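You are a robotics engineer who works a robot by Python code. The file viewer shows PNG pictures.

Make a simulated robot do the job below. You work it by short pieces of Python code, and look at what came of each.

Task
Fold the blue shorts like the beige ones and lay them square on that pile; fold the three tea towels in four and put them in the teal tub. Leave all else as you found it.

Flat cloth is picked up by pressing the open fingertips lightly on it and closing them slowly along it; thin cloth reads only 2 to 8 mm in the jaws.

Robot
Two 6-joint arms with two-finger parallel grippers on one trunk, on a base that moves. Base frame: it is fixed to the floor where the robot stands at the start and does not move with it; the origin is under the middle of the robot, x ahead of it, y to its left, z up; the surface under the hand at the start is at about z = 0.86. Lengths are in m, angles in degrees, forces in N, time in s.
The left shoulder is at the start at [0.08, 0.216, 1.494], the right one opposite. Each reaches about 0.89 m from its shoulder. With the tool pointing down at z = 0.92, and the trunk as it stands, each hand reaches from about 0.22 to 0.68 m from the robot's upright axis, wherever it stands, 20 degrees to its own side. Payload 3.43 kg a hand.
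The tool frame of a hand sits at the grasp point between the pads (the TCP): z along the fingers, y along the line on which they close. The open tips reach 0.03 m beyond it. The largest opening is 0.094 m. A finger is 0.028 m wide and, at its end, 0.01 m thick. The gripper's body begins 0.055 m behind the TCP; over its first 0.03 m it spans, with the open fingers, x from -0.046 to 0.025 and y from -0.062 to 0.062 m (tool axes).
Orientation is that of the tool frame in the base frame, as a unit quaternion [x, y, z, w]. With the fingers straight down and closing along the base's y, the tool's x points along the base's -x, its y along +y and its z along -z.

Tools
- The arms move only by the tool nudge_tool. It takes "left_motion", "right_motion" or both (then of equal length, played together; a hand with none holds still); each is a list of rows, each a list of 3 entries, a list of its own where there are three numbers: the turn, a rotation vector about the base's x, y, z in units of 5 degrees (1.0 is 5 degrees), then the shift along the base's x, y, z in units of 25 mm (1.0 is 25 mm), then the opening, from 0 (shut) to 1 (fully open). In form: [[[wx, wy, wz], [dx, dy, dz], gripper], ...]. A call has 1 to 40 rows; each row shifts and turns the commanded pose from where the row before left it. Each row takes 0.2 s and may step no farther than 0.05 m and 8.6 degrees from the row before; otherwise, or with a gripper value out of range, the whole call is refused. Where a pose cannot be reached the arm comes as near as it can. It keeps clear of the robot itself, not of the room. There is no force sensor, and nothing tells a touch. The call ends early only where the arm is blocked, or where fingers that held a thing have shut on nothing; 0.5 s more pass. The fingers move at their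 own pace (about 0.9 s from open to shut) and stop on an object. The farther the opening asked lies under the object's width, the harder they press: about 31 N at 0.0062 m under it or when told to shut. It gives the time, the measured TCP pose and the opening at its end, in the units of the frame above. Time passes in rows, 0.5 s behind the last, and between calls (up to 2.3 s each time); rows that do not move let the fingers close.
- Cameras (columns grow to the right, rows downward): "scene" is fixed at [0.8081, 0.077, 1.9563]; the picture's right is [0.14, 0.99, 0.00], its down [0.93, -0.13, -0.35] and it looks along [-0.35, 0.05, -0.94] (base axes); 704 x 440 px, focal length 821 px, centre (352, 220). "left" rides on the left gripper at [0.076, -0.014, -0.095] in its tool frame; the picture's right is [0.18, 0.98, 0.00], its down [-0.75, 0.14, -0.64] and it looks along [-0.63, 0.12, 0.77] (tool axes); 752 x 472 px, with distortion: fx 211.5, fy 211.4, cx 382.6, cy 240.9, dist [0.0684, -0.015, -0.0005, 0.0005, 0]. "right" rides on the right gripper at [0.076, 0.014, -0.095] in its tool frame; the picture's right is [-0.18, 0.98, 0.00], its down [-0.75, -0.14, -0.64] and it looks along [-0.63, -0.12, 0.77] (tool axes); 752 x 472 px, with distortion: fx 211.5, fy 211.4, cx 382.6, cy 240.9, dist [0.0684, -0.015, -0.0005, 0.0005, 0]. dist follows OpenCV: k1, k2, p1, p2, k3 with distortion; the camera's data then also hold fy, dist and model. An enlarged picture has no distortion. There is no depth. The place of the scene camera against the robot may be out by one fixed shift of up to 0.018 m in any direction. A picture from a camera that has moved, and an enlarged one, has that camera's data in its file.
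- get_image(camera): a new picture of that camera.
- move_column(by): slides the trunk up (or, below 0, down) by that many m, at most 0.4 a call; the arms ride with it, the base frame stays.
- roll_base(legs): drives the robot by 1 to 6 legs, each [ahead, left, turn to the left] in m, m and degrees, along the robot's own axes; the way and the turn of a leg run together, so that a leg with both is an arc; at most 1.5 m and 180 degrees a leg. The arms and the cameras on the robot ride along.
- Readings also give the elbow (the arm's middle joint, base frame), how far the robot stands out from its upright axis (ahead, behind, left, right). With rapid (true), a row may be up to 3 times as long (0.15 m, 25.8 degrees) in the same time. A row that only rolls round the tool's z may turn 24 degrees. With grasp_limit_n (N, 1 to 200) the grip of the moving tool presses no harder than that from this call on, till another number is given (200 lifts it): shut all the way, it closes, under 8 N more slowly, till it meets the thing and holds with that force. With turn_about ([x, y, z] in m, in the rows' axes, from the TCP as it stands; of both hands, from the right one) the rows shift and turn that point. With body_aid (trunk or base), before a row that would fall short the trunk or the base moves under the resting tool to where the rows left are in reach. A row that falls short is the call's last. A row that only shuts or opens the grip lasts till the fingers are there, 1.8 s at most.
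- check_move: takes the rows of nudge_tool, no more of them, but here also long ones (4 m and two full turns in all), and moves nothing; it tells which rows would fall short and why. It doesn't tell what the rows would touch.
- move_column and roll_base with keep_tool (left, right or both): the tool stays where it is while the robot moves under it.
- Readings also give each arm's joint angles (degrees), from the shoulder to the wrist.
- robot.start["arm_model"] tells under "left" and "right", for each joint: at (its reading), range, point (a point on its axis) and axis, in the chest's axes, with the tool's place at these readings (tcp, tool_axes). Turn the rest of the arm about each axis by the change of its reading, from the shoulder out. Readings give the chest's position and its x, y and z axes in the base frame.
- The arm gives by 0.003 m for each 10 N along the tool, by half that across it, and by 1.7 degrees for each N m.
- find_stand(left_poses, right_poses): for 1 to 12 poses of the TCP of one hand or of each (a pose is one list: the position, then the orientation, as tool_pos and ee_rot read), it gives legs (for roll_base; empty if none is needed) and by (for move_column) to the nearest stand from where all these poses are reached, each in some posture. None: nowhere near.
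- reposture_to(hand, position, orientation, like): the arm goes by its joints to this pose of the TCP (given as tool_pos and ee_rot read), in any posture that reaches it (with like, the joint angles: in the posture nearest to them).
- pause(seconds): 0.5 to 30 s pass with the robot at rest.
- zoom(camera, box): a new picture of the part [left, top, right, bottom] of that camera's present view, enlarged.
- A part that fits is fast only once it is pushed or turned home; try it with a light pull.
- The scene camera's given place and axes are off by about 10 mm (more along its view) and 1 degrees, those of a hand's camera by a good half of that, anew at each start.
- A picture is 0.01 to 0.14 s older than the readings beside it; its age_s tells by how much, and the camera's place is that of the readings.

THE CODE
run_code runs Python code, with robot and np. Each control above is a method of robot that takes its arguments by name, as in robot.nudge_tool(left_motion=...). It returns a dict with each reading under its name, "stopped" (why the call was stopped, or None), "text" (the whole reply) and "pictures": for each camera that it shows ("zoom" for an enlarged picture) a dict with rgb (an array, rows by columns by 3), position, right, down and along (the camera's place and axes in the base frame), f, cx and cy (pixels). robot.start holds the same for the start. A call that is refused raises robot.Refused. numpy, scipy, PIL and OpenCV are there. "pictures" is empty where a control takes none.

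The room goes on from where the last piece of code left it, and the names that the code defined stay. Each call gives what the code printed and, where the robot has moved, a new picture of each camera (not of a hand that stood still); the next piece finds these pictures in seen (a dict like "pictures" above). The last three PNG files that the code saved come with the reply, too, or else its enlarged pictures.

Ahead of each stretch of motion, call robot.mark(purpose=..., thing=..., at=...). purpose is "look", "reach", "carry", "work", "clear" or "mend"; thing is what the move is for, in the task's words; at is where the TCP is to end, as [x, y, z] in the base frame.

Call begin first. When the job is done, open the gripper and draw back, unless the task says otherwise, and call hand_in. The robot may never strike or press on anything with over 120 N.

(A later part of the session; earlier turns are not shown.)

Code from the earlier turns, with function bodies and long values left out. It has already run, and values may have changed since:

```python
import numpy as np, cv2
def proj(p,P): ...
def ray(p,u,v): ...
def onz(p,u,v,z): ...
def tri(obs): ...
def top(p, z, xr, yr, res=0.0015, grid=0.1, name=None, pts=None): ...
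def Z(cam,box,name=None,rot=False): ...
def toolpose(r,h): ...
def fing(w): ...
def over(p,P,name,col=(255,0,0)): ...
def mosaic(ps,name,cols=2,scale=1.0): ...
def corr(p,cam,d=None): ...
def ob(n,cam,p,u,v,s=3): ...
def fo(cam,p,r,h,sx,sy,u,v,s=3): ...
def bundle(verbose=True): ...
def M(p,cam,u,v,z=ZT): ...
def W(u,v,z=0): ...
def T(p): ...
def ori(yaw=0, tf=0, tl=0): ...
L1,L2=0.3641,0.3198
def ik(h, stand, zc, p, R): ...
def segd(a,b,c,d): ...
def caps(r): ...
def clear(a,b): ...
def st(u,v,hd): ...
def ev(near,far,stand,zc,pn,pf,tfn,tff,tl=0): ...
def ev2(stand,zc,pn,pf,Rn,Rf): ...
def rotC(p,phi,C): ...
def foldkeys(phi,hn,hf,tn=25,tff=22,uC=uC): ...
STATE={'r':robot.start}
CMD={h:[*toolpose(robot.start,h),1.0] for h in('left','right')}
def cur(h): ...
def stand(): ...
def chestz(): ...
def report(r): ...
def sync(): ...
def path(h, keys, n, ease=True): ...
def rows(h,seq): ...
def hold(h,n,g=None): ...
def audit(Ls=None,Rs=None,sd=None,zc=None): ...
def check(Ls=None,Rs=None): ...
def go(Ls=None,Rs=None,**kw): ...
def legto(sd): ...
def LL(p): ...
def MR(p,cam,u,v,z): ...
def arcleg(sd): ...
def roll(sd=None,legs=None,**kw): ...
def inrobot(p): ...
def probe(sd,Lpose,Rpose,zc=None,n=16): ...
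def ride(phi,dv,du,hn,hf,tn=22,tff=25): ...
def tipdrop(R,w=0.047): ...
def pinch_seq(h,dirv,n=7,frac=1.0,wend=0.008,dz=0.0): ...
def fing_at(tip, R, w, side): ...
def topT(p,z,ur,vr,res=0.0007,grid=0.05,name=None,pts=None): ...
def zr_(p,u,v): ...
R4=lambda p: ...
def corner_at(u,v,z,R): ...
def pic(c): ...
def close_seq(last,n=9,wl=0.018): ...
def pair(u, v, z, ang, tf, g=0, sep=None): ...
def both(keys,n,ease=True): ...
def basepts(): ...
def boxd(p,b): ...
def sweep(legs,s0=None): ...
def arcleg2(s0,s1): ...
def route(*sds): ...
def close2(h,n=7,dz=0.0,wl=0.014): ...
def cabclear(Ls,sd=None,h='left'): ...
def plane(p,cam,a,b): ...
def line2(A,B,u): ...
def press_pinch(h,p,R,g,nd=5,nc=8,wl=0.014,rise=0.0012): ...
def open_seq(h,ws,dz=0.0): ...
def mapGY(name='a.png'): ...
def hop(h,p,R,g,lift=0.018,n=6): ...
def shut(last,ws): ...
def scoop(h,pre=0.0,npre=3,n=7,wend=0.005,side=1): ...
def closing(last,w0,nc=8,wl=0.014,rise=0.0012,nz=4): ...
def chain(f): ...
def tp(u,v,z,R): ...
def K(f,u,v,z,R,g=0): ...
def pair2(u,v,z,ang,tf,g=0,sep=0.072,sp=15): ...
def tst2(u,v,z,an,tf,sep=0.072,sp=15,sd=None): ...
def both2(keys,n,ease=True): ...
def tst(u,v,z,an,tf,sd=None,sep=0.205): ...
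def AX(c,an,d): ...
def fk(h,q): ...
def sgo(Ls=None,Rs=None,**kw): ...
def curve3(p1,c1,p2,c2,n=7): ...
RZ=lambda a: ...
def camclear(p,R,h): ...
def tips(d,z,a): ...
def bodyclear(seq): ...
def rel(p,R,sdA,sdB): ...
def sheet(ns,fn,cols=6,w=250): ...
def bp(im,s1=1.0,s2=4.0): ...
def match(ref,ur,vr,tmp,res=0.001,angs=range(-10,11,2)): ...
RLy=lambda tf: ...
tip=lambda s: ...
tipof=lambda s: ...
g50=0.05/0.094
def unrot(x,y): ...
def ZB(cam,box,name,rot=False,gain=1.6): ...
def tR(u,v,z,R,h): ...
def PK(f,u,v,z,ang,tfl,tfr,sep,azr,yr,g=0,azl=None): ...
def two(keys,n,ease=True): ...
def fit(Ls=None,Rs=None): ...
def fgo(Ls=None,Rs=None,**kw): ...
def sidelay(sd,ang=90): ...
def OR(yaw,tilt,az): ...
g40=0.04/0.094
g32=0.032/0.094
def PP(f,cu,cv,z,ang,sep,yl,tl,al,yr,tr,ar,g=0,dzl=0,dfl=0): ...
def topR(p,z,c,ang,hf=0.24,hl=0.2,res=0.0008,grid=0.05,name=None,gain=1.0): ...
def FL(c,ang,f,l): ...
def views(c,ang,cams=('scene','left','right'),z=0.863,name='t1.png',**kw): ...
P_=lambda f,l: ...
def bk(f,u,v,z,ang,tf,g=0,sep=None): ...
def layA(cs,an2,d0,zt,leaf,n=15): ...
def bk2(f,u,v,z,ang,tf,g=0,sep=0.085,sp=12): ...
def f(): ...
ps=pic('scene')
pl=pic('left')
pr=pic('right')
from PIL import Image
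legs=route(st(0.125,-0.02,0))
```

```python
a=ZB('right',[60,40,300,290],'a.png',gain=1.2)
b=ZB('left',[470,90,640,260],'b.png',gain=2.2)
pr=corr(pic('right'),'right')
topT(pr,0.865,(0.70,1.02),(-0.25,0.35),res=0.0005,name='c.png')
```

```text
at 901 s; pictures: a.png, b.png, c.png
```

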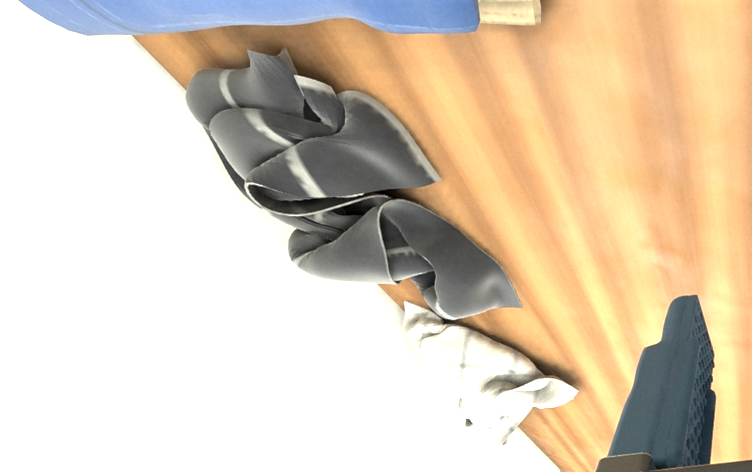

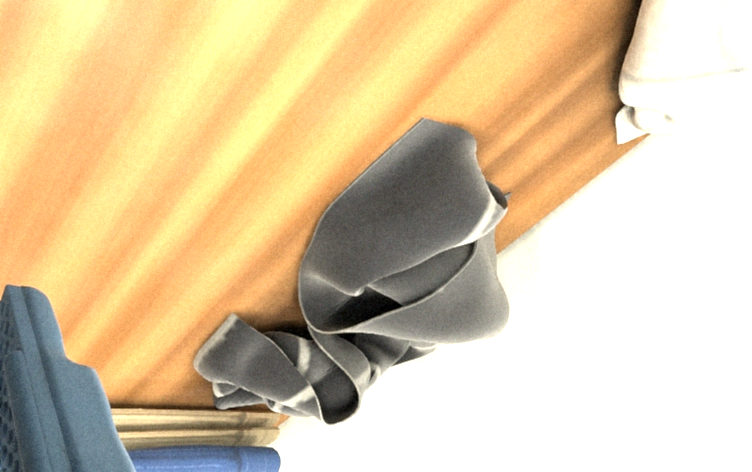

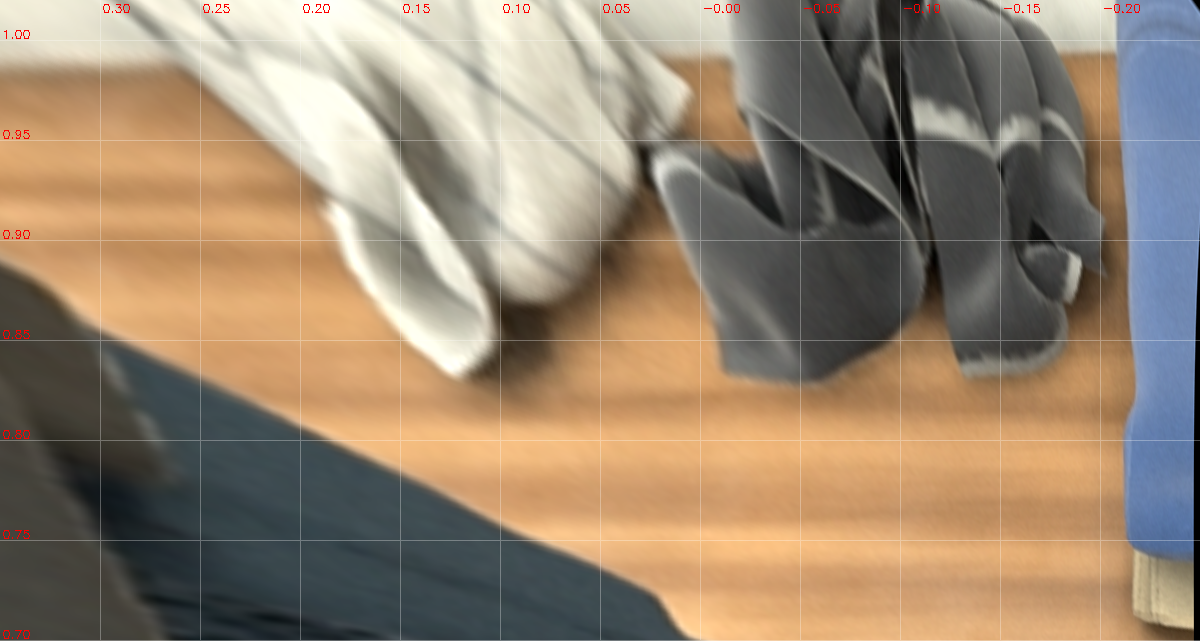

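```python
for nm,(x1,y1),(x2,y2) in [('c1',(521,305),(422,119)),('c2',(440,181),(233,313)),('loop',(248,187),(328,422)),('cross',(386,198),(322,331)),('white far tip',(405,303),(618,143))]:
    X,e=tri([(a,x1,y1),(b,x2,y2)]); print(nm,T(X),np.round(e,4))
a2=ZB('right',[110,90,270,215],'a.png',gain=1.5)
b2=ZB('left',[480,125,615,250],'b.png',gain=2.6)
print(L1,L2)
```

```text
c1 [ 0.845  -0.0025  0.8571] [0.0012 0.0012]
c2 [ 0.8389 -0.1268  0.8608] [0.0002 0.0002]
loop [ 0.9012 -0.1532  0.9257] [0.0007 0.0007]
cross [ 0.8851 -0.1166  0.878 ] [0.0058 0.0058]
white far tip [0.9862 0.0143 0.8617] [0.0006 0.0006]
0.3641 0.3198
at 901 s; pictures: a.png, b.png
```

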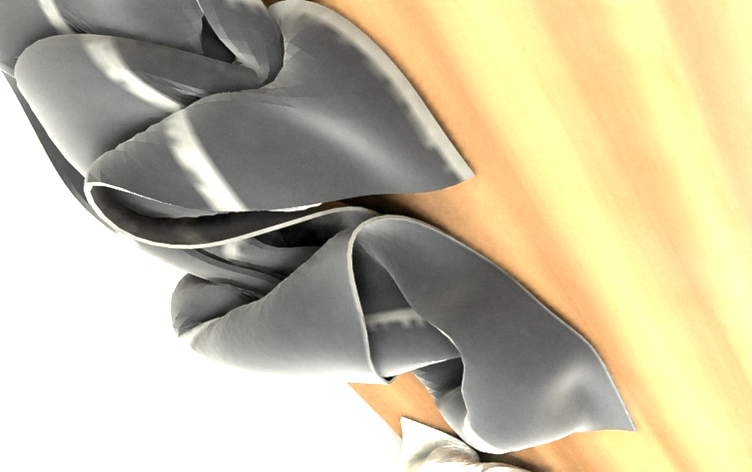

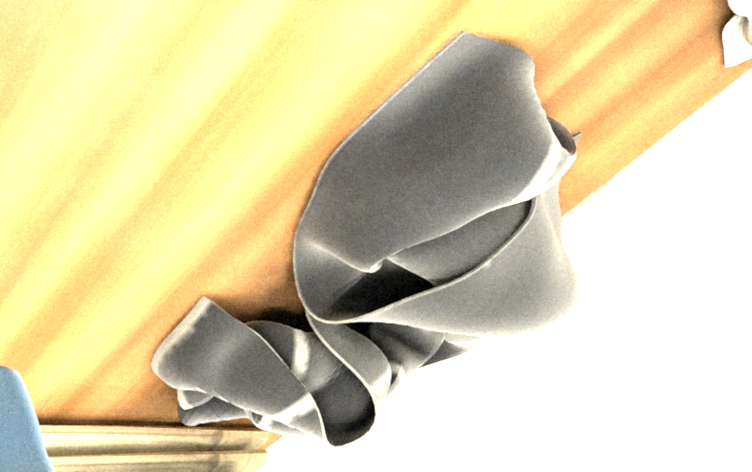

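```python
sd=stand()
for zc in (1.493,1.42,1.39,1.36):
  for tl in (30,35,40):
    RL=OR(-38,tl,-38); RR=OR(-12,tl,-12)
    a_=ik('left',sd,zc,tp(0.862,-0.025,0.8585,RL),RL); b_=ik('right',sd,zc,tp(0.855,-0.148,0.8585,RR),RR)
    print(zc,tl,round(a_['m'],1),round(b_['m'],1),round(clear(a_,b_),3),np.round(a_['q']),np.round(b_['q']),round(a_['el'][2],2))
print(STATE['r']['text'][:1500])
```

```text
1.493 30 -24.1 -21.1 -0.004 [-15.  48.   0.  12.  21. -34. -37.] [-12.  46.   0.  12. -22. -32.  40.] 1.28
1.493 35 -23.5 -20.6 -0.001 [-14.  46.   0.  12.  28. -29. -45.] [-12.  44.   0.  12. -31. -28.  48.] 1.27
1.493 40 -23.1 -20.3 0.002 [-14.  45.   0.  12.  39. -25. -56.] [-13.  43.   0.  12. -43. -24.  60.] 1.26
1.42 30 -8.9 22.6 -0.004 [-15.  51.   0.  16.  18. -40. -34.] [-12.  34.   0.  48. -14. -55.  29.] 1.22
1.42 35 4.9 26.2 -0.001 [-14.  43.   0.  30.  20. -42. -35.] [-12.  31.   0.  51. -18. -51.  32.] 1.18
1.42 40 10.1 28.6 0.002 [-14.  39.   0.  35.  25. -39. -39.] [-13.  28.   0.  54. -22. -47.  35.] 1.16
1.39 30 12.0 30.6 -0.004 [-15.  43.   0.  37.  14. -53. -29.] [-12.  33.   0.  56. -13. -61.  27.] 1.15
1.39 35 17.8 34.0 -0.001 [-14.  39.   0.  43.  17. -51. -31.] [-12.  30.   0.  59. -16. -57.  29.] 1.13
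1.39 40 21.5 36.2 0.002 [-14.  36.   0.  47.  21. -47. -34.] [-13.  27.   0.  61. -20. -53.  32.] 1.12
1.36 30 21.5 37.0 -0.004 [-15.  41.   0.  46.  13. -60. -27.] [-12.  32.   0.  62. -13. -67.  26.] 1.11
1.36 35 26.3 40.2 -0.001 [-14.  37.   0.  51.  16. -57. -29.] [-12.  29.   0.  65. -15. -63.  28.] 1.1
1.36 40 29.6 42.5 0.002 [-14.  34.   0.  55.  19. -53. -31.] [-13.  27.   0.  68. -19. -58.  30.] 1.08
time: 901.1
left_tool_pos: [0.5645, 0.0219, 1.0132]
left_ee_rot: [0.622, 0.765, 0.036, 0.163]
left_grip_width: 0.0255
left_joint angles: [-33.0, 1.4, 0.0, 108.9, -0.3, -91.2, -50.8]
left_elbow: [0.229, 0.194, 1.132]
right_tool_pos: [0.5951, -0.1083, 1.0138]
right_ee_rot: [0.782, -0.601, -0.001, -0.164]
right_grip_width: 0.0265
right_joint angles: [-3.6, -2.8, 0.0, 113.6, 13.0, -96.8, -92.7]
right_elbow: [0.249, -0.211, 1.129]
trunk travel left (down, up): [-0.825, 0.015]
robot x, y, heading: [0.1279, -0.0052, 5.5]
stands out: [0.49, 0.4, 0.37, 0.36]
chest position: [0.1294, -0.0052, 1.493]
chest axes: [[0.9954, 0.0953, -0.0003], [-0.0953, 0.9954, -0.0015], [0.0001, 0.0015, 1.0]]
at 901 s; pictures: none, as the robot has not moved
```

```python
RL=OR(-40,35,-40); RR=OR(-6,35,-6)
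Ls=path('left',[K(1,0.775,0.045,1.055,RL,g40)],15)
Rs=path('right',[K(0.5,0.68,-0.165,1.035,OR(45,25,0),g32),K(1,0.775,-0.145,1.055,RR,g40)],15)
audit(Ls,Rs)
robot.mark(purpose='reach',thing='dark grey tea towel, two corners',at=[float(x) for x in tp(0.862,-0.025,0.8585,RL)])
r=fgo(Ls,Rs)
r=robot.move_column(by=-0.10); STATE['r']=r; sync(); report(r)
```

```text
margin L,R [24.3 19. ] at [0 0] clear 0.072 at 9 elbow z 1.13
   left max step 18.9 mm 3.9 deg
   right max step 15.5 mm 8.5 deg
t 905.5 stopped: None | stand [ 0.1267 -0.0182] -0.1 zc 1.493
   left [0.7616 0.0543 1.0798] w 0.0395 err mm [-0.  -1.7  0.2] 0.2 q [-7.9, 20.0, 0.0, 91.6, 17.9, -81.3, -30.0]
   right [ 0.7575 -0.1438  1.0792] w 0.0395 err mm [-0.3 -0.6 -0.4] 0.1 q [-13.7, 16.7, 0.0, 96.5, -11.2, -80.1, 18.2]
t 907.2 stopped: None | stand [ 0.1267 -0.0182] -0.1 zc 1.3929
   left [0.7624 0.0548 0.9812] w 0.0395 err mm [0. 0. 0.] 0.0 q [-7.8, 20.2, 0.0, 91.6, 18.0, -81.5, -30.0]
   right [ 0.7574 -0.1435  0.9807] w 0.0395 err mm [0. 0. 0.] 0.0 q [-13.8, 16.7, 0.0, 96.7, -11.2, -80.2, 18.2]
at 907 s; pictures: scene, right, left
```

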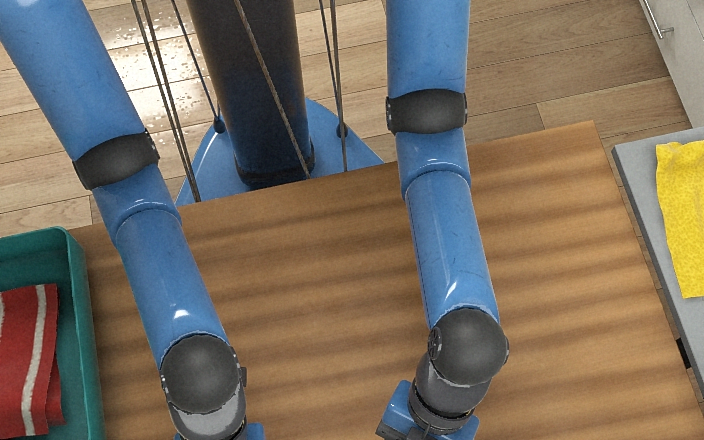

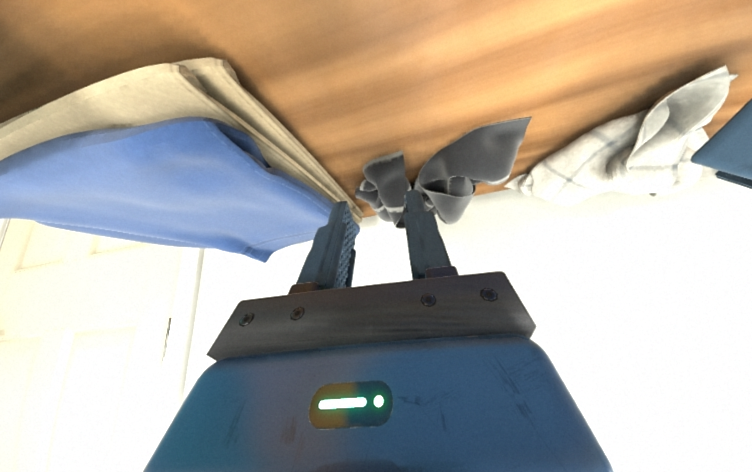

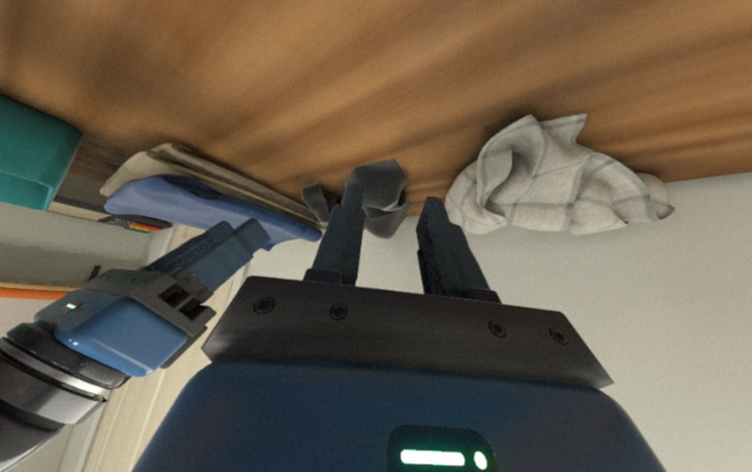

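```python
a=ZB('right',[340,100,550,240],'a.png',rot=True,gain=1.7)
b=ZB('left',[285,140,445,250],'b.png',rot=True,gain=2.6)
views((0.88,-0.08),0,cams=('left','right'),z=0.863,hf=0.12,hl=0.16,res=0.0004,gain=1.7,name='c.png')
```

```text
at 907 s; pictures: a.png, b.png, c.png
```

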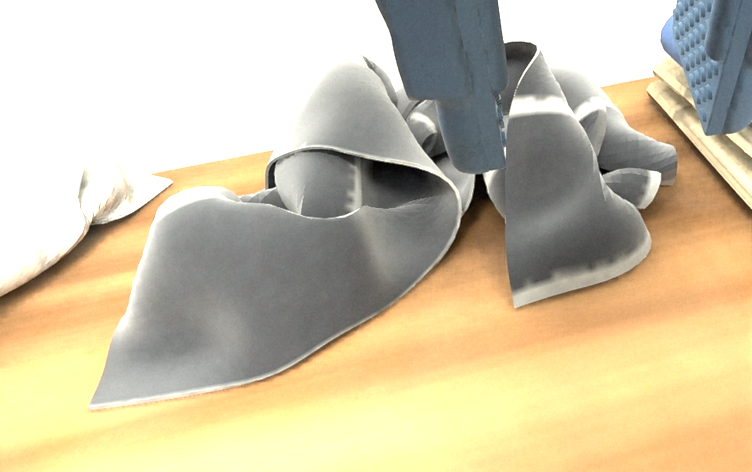

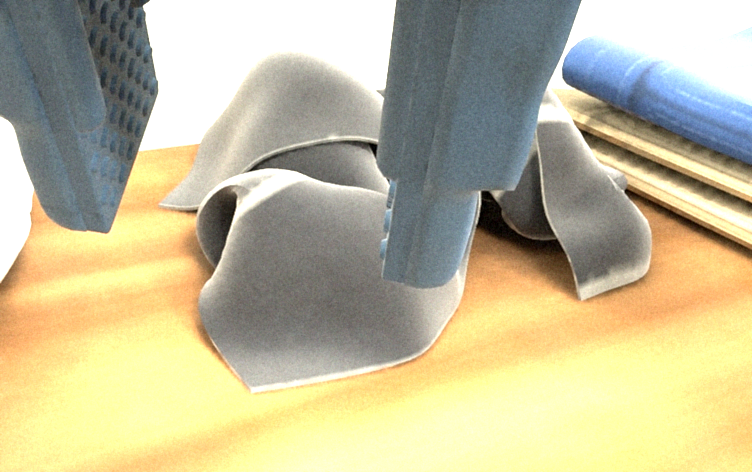

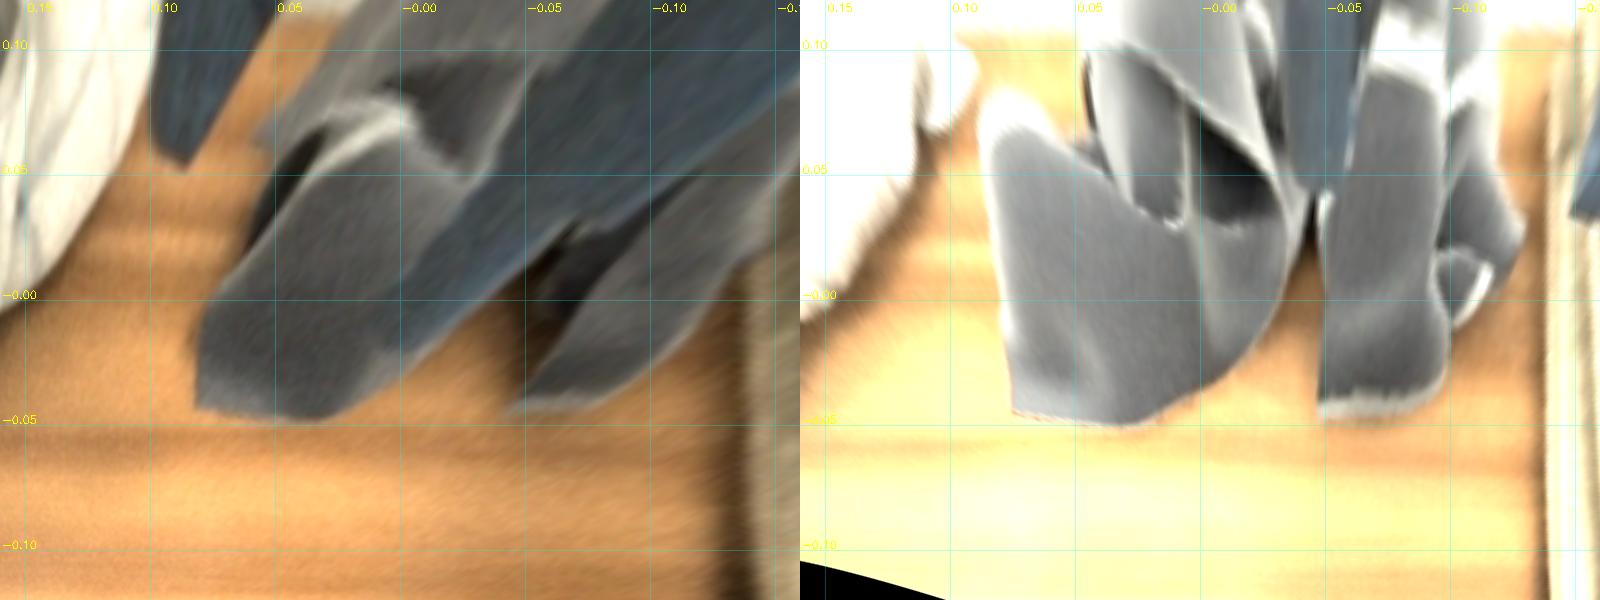

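```python
for nm,pa,pb in [('c1',(91,407),(252,391)),('c1 kink',(262,379),(418,356)),('c2',(516,306),(583,299)),('c2 right',(651,245),(651,255))]:
    X,e=tri([(a,*unrot(*pa)),(b,*unrot(*pb))]); print(nm,T(X),np.round(e,4))
print('c2 left edge'); 
for x in curve3(b,[unrot(*q) for q in [(583,299),(570,262),(550,225),(540,180),(538,130)]],a,[unrot(*q) for q in [(516,306),(509,270),(506,200),(506,140),(512,100),(538,48)]],n=6): print(x)
print('c1 left edge'); 
for x in curve3(b,[unrot(*q) for q in [(252,391),(205,335),(200,298),(220,262),(237,205)]],a,[unrot(*q) for q in [(91,407),(112,340),(130,305),(145,245),(160,210)]],n=6): print(x)
import linecache
ks=[k for k in linecache.cache if not k.startswith('/') ]
print(len(ks),ks[:3],ks[-3:])
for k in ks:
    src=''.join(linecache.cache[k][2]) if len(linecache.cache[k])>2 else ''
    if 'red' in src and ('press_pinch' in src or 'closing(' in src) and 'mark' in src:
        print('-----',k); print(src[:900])
```

```text
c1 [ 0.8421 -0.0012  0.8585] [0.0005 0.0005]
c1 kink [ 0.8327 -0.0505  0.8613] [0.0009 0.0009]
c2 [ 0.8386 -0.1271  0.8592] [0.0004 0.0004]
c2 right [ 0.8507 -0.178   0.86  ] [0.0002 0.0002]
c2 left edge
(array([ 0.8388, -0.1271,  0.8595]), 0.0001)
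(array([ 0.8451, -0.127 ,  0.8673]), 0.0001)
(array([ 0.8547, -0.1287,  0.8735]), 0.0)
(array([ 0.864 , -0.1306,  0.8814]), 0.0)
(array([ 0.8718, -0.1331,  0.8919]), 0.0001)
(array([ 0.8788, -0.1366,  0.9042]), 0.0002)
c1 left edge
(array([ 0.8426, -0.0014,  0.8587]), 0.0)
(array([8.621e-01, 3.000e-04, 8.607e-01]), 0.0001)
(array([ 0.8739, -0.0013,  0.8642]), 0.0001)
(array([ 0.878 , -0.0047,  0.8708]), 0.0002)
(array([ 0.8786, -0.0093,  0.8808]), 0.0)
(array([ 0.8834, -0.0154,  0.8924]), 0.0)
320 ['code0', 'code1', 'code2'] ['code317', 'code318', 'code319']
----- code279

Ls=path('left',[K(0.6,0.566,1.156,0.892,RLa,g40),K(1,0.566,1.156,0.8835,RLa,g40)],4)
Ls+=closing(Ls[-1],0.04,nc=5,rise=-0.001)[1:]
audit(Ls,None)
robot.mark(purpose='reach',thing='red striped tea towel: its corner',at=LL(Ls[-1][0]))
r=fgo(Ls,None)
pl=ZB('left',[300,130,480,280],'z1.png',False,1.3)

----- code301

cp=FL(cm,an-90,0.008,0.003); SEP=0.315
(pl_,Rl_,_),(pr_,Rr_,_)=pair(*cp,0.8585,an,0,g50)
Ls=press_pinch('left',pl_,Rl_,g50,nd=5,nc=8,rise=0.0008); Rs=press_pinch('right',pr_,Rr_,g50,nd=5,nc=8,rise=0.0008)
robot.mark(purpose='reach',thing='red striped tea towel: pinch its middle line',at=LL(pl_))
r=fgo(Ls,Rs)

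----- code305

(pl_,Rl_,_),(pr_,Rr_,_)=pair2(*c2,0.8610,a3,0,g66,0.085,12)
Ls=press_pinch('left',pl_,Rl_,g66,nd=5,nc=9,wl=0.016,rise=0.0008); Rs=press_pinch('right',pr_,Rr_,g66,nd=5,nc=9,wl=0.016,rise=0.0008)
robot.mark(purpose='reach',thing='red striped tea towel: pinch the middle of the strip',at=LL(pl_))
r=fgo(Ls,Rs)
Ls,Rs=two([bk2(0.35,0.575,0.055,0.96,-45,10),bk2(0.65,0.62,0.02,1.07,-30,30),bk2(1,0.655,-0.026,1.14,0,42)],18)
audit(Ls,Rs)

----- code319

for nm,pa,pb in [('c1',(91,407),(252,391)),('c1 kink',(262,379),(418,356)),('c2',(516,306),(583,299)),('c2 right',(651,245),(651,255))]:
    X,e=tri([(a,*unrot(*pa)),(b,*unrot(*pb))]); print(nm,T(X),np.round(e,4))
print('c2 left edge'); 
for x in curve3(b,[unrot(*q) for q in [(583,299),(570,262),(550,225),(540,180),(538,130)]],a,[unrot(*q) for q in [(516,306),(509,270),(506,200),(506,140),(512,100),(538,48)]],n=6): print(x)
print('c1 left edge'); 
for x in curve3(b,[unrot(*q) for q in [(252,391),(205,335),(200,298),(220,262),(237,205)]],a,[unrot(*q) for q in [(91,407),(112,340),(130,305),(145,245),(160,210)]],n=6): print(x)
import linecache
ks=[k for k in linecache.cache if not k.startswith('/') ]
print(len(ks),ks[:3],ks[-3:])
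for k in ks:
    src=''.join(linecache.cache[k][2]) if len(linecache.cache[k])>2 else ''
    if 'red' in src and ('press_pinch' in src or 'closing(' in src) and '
at 907 s; pictures: none, as the robot has not moved
```

```python
RL=OR(-42,35,-42); RR=OR(-6,35,-6)
Ls=path('left',[K(0.6,0.848,-0.014,0.905,RL,g40),K(0.87,0.857,-0.0225,0.874,RL,g40),K(1,0.857,-0.0225,0.8645,RL,g40)],11)
Rs=path('right',[K(0.6,0.842,-0.143,0.915,RR,g40),K(0.87,0.855,-0.143,0.876,RR,g40),K(1,0.856,-0.143,0.8648,RR,g40)],11)
Ls+=closing(Ls[-1],0.04,nc=6,rise=0.0008); Rs+=closing(Rs[-1],0.04,nc=6,rise=0.0008)
audit(Ls,Rs)
robot.mark(purpose='reach',thing='dark grey tea towel: two corners',at=LL(Ls[-1][0]))
r=fgo(Ls,Rs)
a=ZB('right',[300,120,470,260],'a.png',rot=True,gain=1.7)
b=ZB('left',[300,120,470,260],'b.png',rot=True,gain=2.4)
```

```text
margin L,R [19.5 35.7] at [10 10] clear 0.008 at 8 elbow z 1.06
   left max step 19.3 mm 0.4 deg
   right max step 17.8 mm 0.0 deg
t 917.9 stopped: None | stand [ 0.1267 -0.0182] -0.1 zc 1.3929
   left [ 0.8438 -0.0114  0.8942] w 0.0 err mm [-0.4 -0.4  4.3] 0.4 q [-13.0, 37.8, 0.0, 46.5, 19.8, -54.3, -36.4]
   right [ 0.8391 -0.1416  0.8939] w 0.0052 err mm [ 0.2 -0.3  3.7] 0.4 q [-12.0, 29.2, 0.0, 61.3, -12.7, -57.3, 21.7]
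at 918 s; pictures: scene, right, left, a.png, b.png
```

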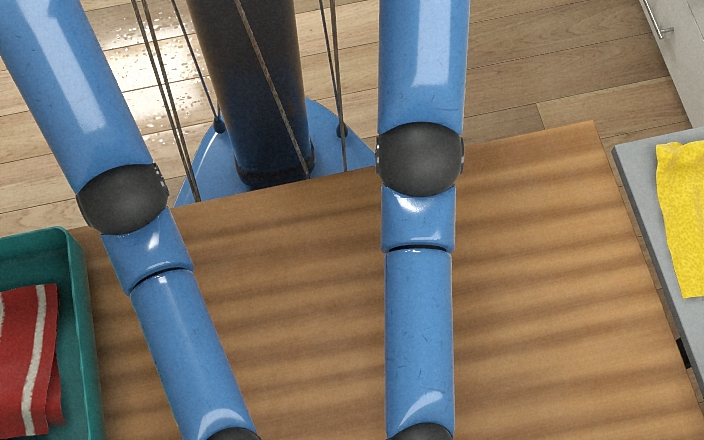

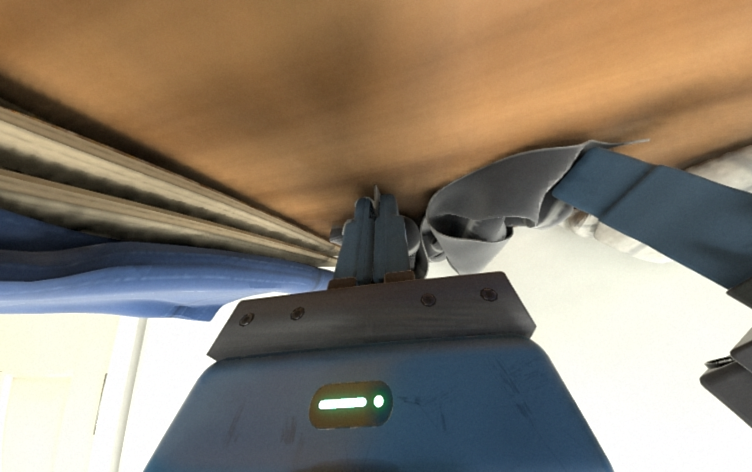

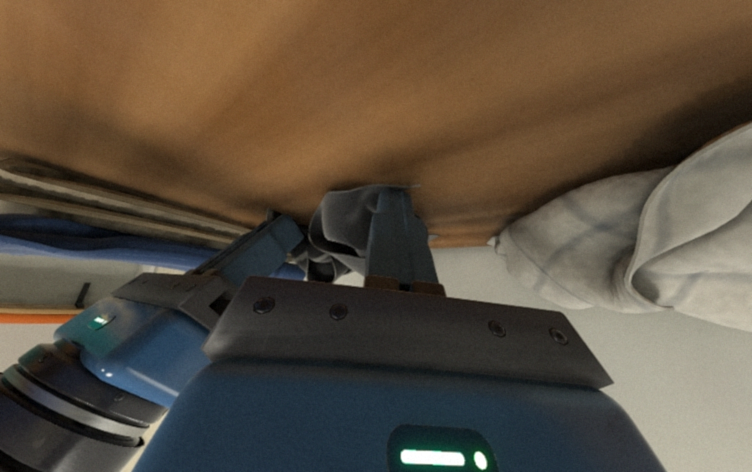

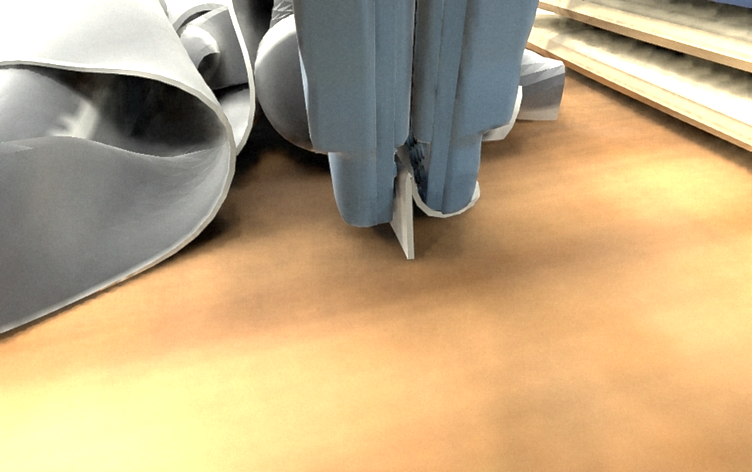

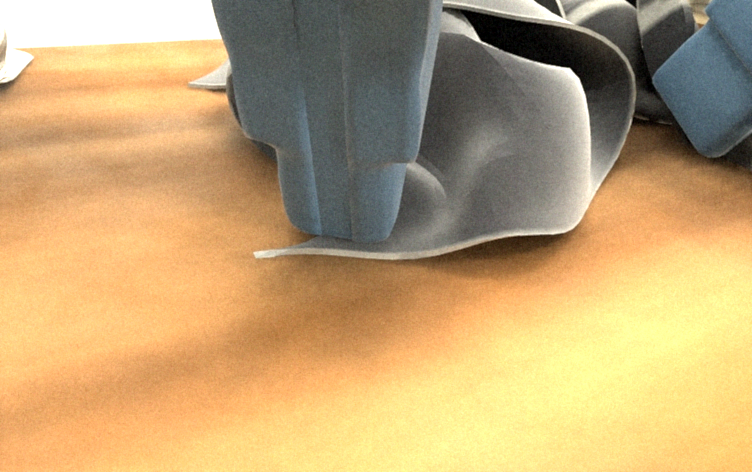

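```python
a=ZB('right',[420,110,680,275],'a.png',rot=True,gain=1.6)
print(T(tipof(CMD['left'])))
views((0.87,-0.02),0,cams=('left','right'),z=0.864,hf=0.08,hl=0.10,res=0.0003,gain=1.8,name='c.png',grid=0.025)
```

```text
[ 0.857  -0.0225  0.8653]
at 918 s; pictures: a.png, c.png
```

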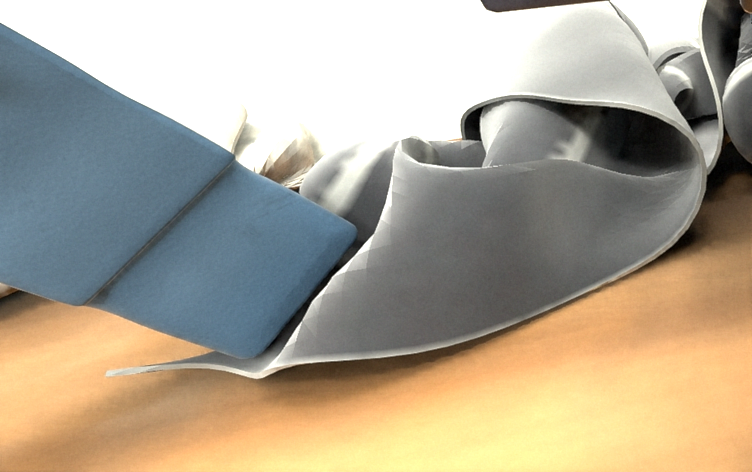

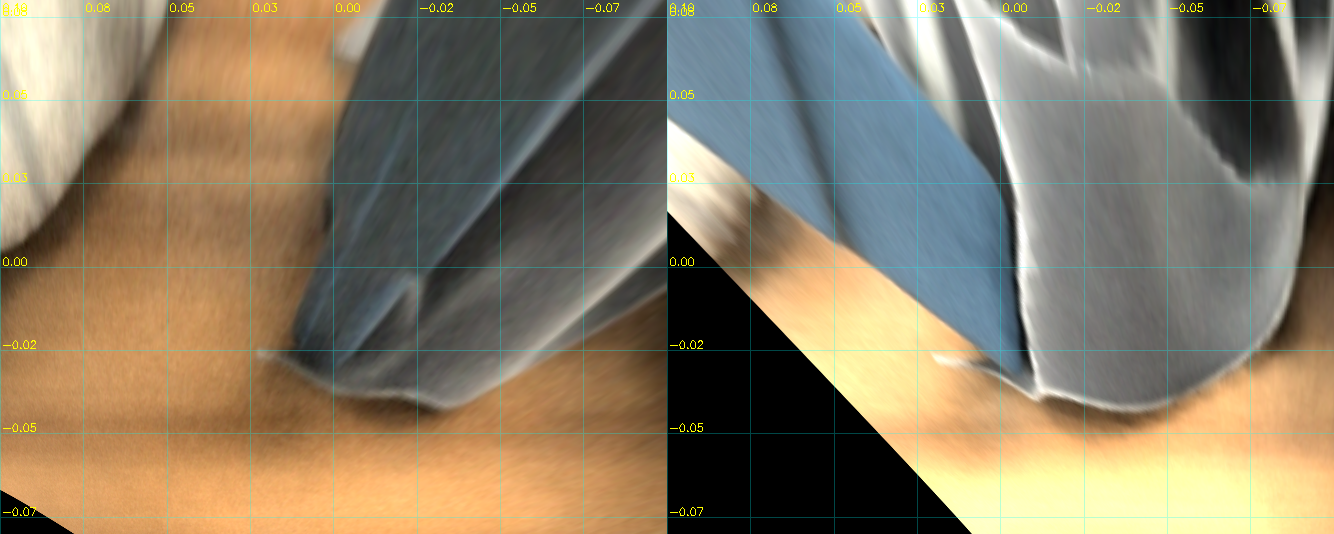

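```python
zt=lambda t:0.8590+0.014*np.sin(np.radians(t))
Ls=path('left',[K(0.5,0.812,0.002,zt(30),OR(-42,30,-42)),K(1,0.762,0.03,zt(18),OR(-42,18,-42))],10)
Rs=path('right',[K(0.3,0.835,-0.14,0.878,RR),K(1,0.765,-0.135,0.885,OR(-6,30,-6))],10)
def f():
    CMD['left']=list(Ls[-1])
    return path('left',[K(0.4,0.760,0.032,0.882,OR(-42,14,-42),0.1),K(1,0.758,0.032,0.90,OR(-42,4,-42),g50)],5)
a=chain(f); Ls+=a; Rs+=[Rs[-1]]*len(a)
audit(Ls,Rs)
robot.mark(purpose='mend',thing='dark grey tea towel: slide its corner into reach',at=LL(Ls[-1][0]))
r=fgo(Ls,Rs)
views((0.80,-0.02),0,cams=('left','right'),z=0.863,hf=0.12,hl=0.14,res=0.0004,gain=1.7,name='c.png',grid=0.025)
```

```text
margin L,R [19.4 37.9] at [14  0] clear 0.01 at 0 elbow z 1.056
   left max step 12.6 mm 3.9 deg
   right max step 11.7 mm 1.1 deg
t 921.4 stopped: None | stand [ 0.1267 -0.0182] -0.1 zc 1.3929
   left [0.7556 0.0335 0.9294] w 0.0497 err mm [-0.9  0.  -0.5] 0.4 q [-15.7, 35.3, 0.0, 64.2, 1.6, -96.3, -25.8]
   right [ 0.7504 -0.1335  0.91  ] w 0.0026 err mm [ 0.3  0.  -1. ] 0.3 q [-14.5, 16.2, 0.0, 86.2, -10.3, -74.2, 20.9]
at 921 s; pictures: scene, right, left, c.png
```

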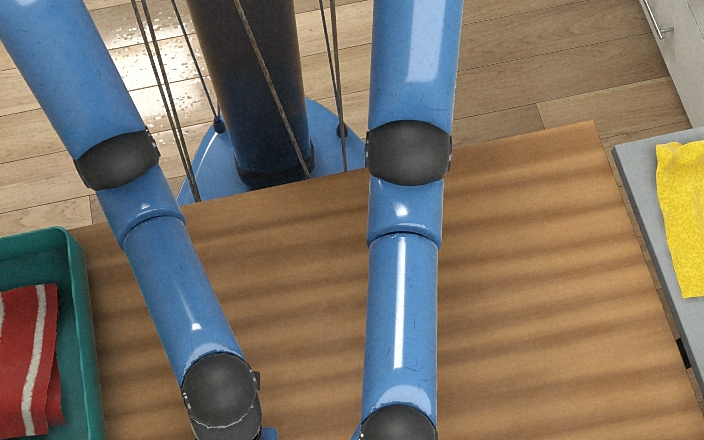

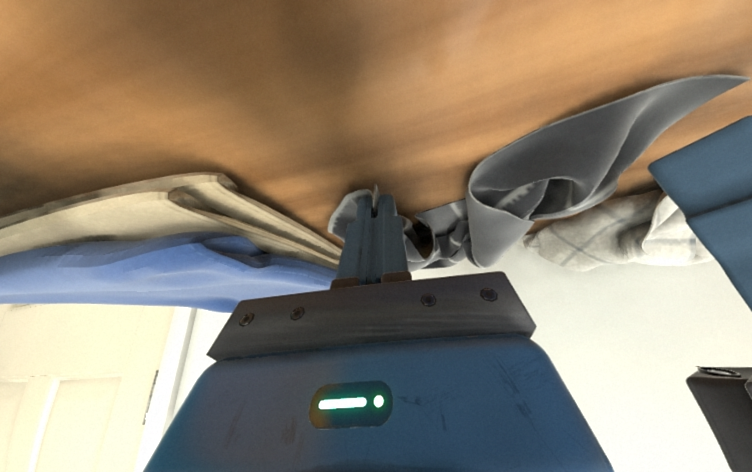

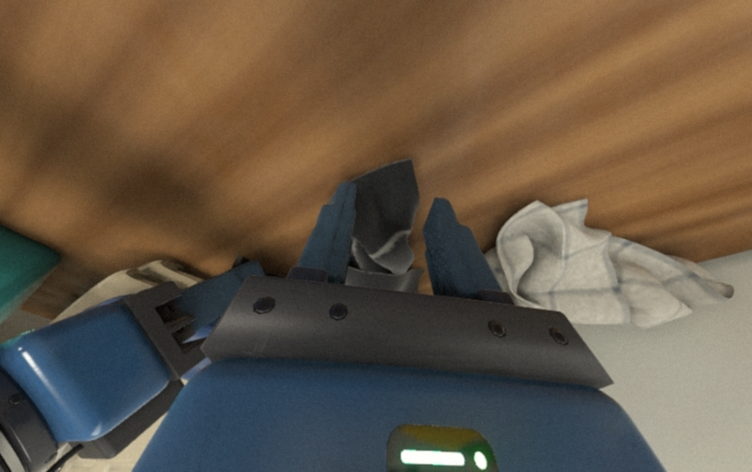

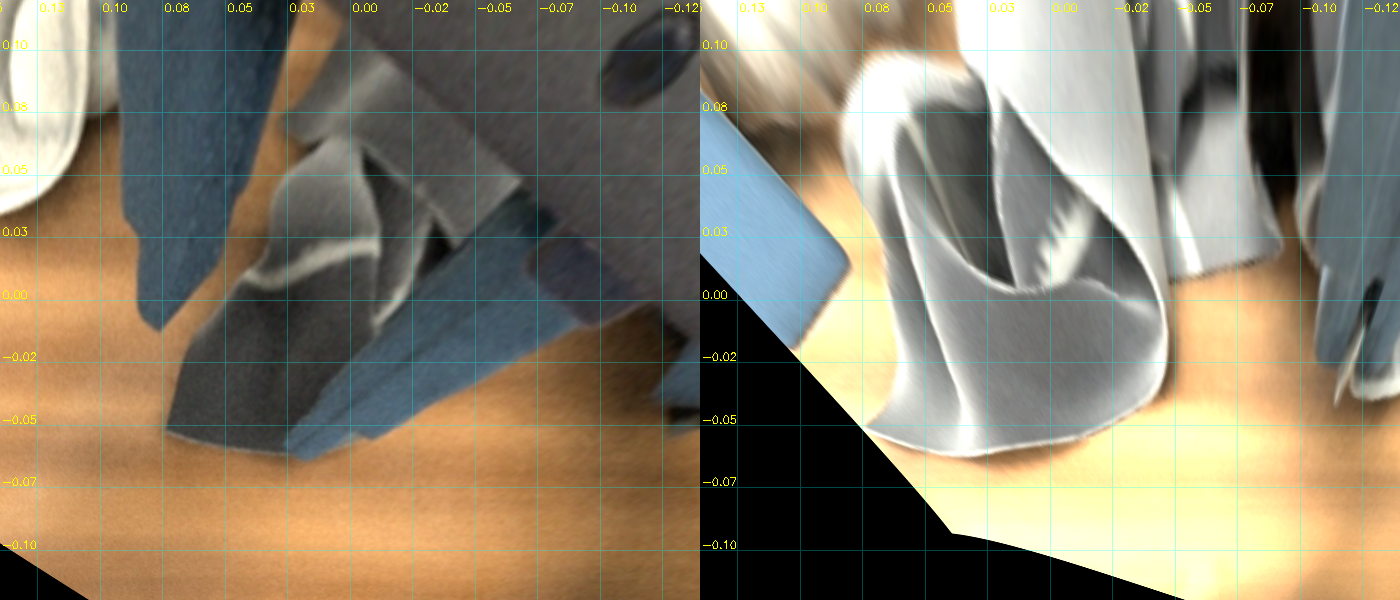

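```python
RL=OR(-24,2,-24); g42=0.042/0.094
Ls=path('left',[K(0.6,0.759,0.0225,0.872,RL,g42),K(1,0.759,0.0225,0.8592,RL,g42)],6)
Ls+=closing(Ls[-1],0.042,nc=7,rise=0.0008)
audit(Ls,None)
robot.mark(purpose='mend',thing='dark grey tea towel: pinch its left corner again',at=LL(Ls[-1][0]))
r=fgo(Ls,None)
b=ZB('left',[300,120,470,260],'b.png',rot=True,gain=2.4)
```

```text
margin L,R [20.5 40.7] at [0 0] clear 0.001 at 3 elbow z 1.056
   left max step 9.6 mm 6.9 deg
t 926.1 stopped: None | stand [ 0.1267 -0.0182] -0.1 zc 1.3929
   left [0.7584 0.0231 0.8921] w 0.0 err mm [0.3 0.2 2.1] 0.3 q [-17.1, 37.9, 0.0, 52.9, 0.3, -88.9, -6.5]
   right [ 0.75   -0.1333  0.9104] w 0.0026 err mm [-0.1  0.1 -0.6] 0.3 q [-14.5, 16.2, 0.0, 86.2, -10.3, -74.2, 20.9]
at 926 s; pictures: scene, left, b.png
```

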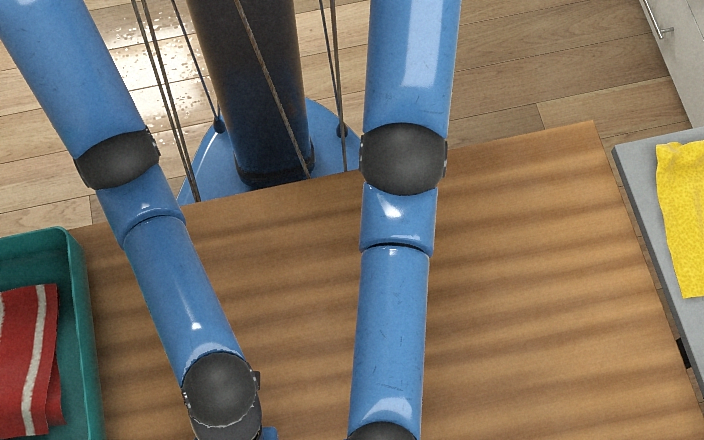

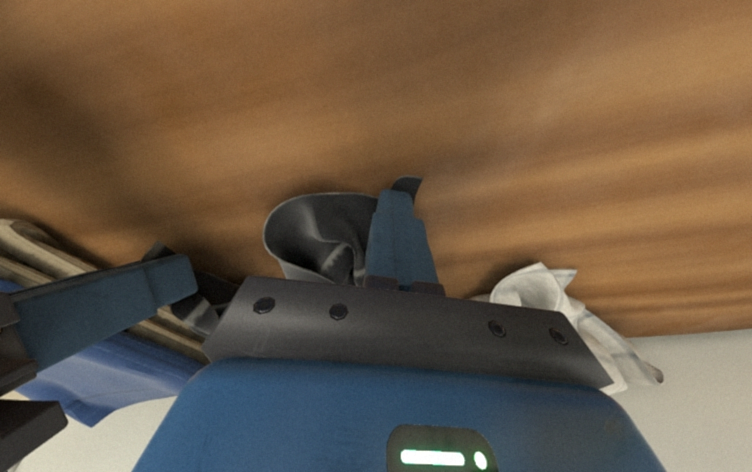

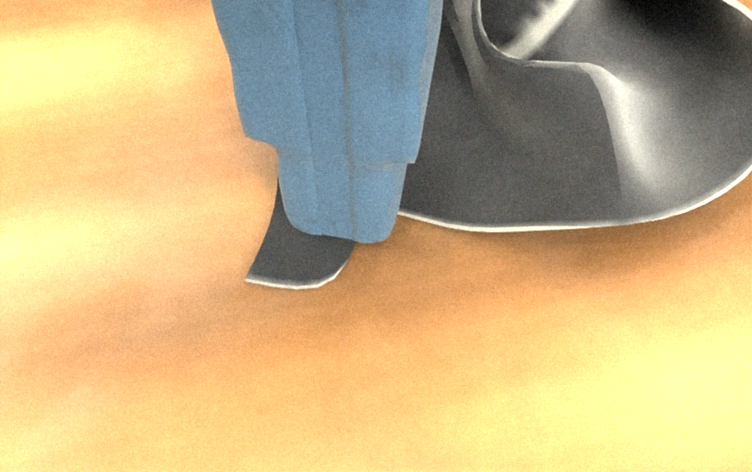

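```python
pr=pic('right'); Image.fromarray(np.clip(pr['rgb'][::-1,::-1]*1.3,0,255).astype(np.uint8)).resize((1504,944),Image.LANCZOS).save('c.png')
q=proj(corr(pr,'right'),W(0.759,0.0225,0.865)); print(q)
a=ZB('right',[520,20,750,180],'a.png',rot=True,gain=1.6)
```

```text
[651.09002245 118.09670009]
at 926 s; pictures: c.png, a.png
```

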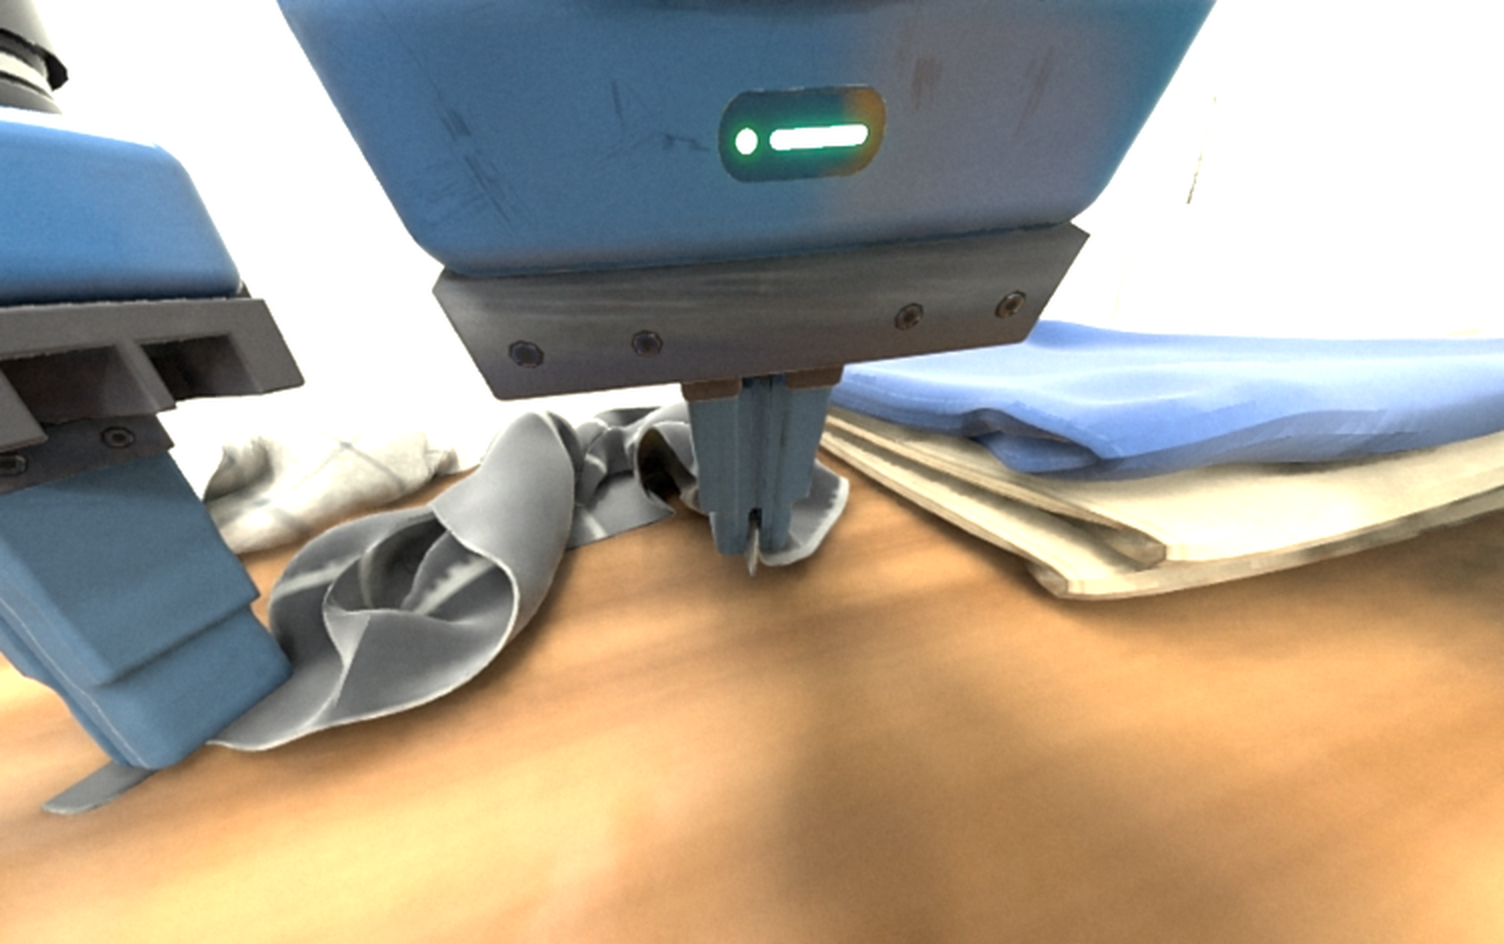

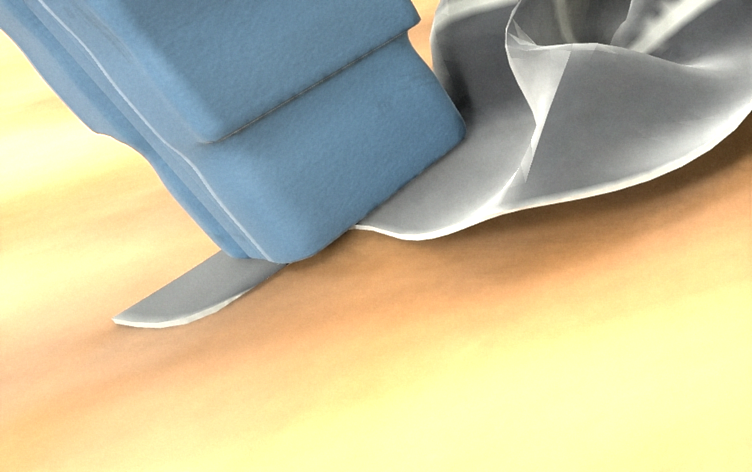

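```python
Ls=path('left',[K(1,0.757,0.026,0.895,RL,0)],4)
robot.mark(purpose='mend',thing='dark grey tea towel: left corner',at=LL(Ls[-1][0]))
r=fgo(Ls,None)
a=ZB('right',[500,20,750,230],'a.png',rot=True,gain=1.6)
b=ZB('left',[300,110,470,250],'b.png',rot=True,gain=2.4)
views((0.78,0.0),0,cams=('left','right'),z=0.863,hf=0.09,hl=0.10,res=0.0003,gain=1.7,name='c.png',grid=0.025)
```

```text
t 927.4 stopped: None | stand [ 0.1267 -0.0182] -0.1 zc 1.3929
   left [0.7552 0.0268 0.9243] w 0.0 err mm [-0.9  0.3 -0.7] 0.4 q [-16.8, 36.6, 0.0, 61.0, 0.4, -95.8, -6.8]
   right [ 0.7503 -0.1333  0.9101] w 0.0026 err mm [ 0.2  0.2 -0.9] 0.3 q [-14.5, 16.2, 0.0, 86.2, -10.3, -74.2, 20.9]
at 927 s; pictures: scene, left, a.png, b.png, c.png
```

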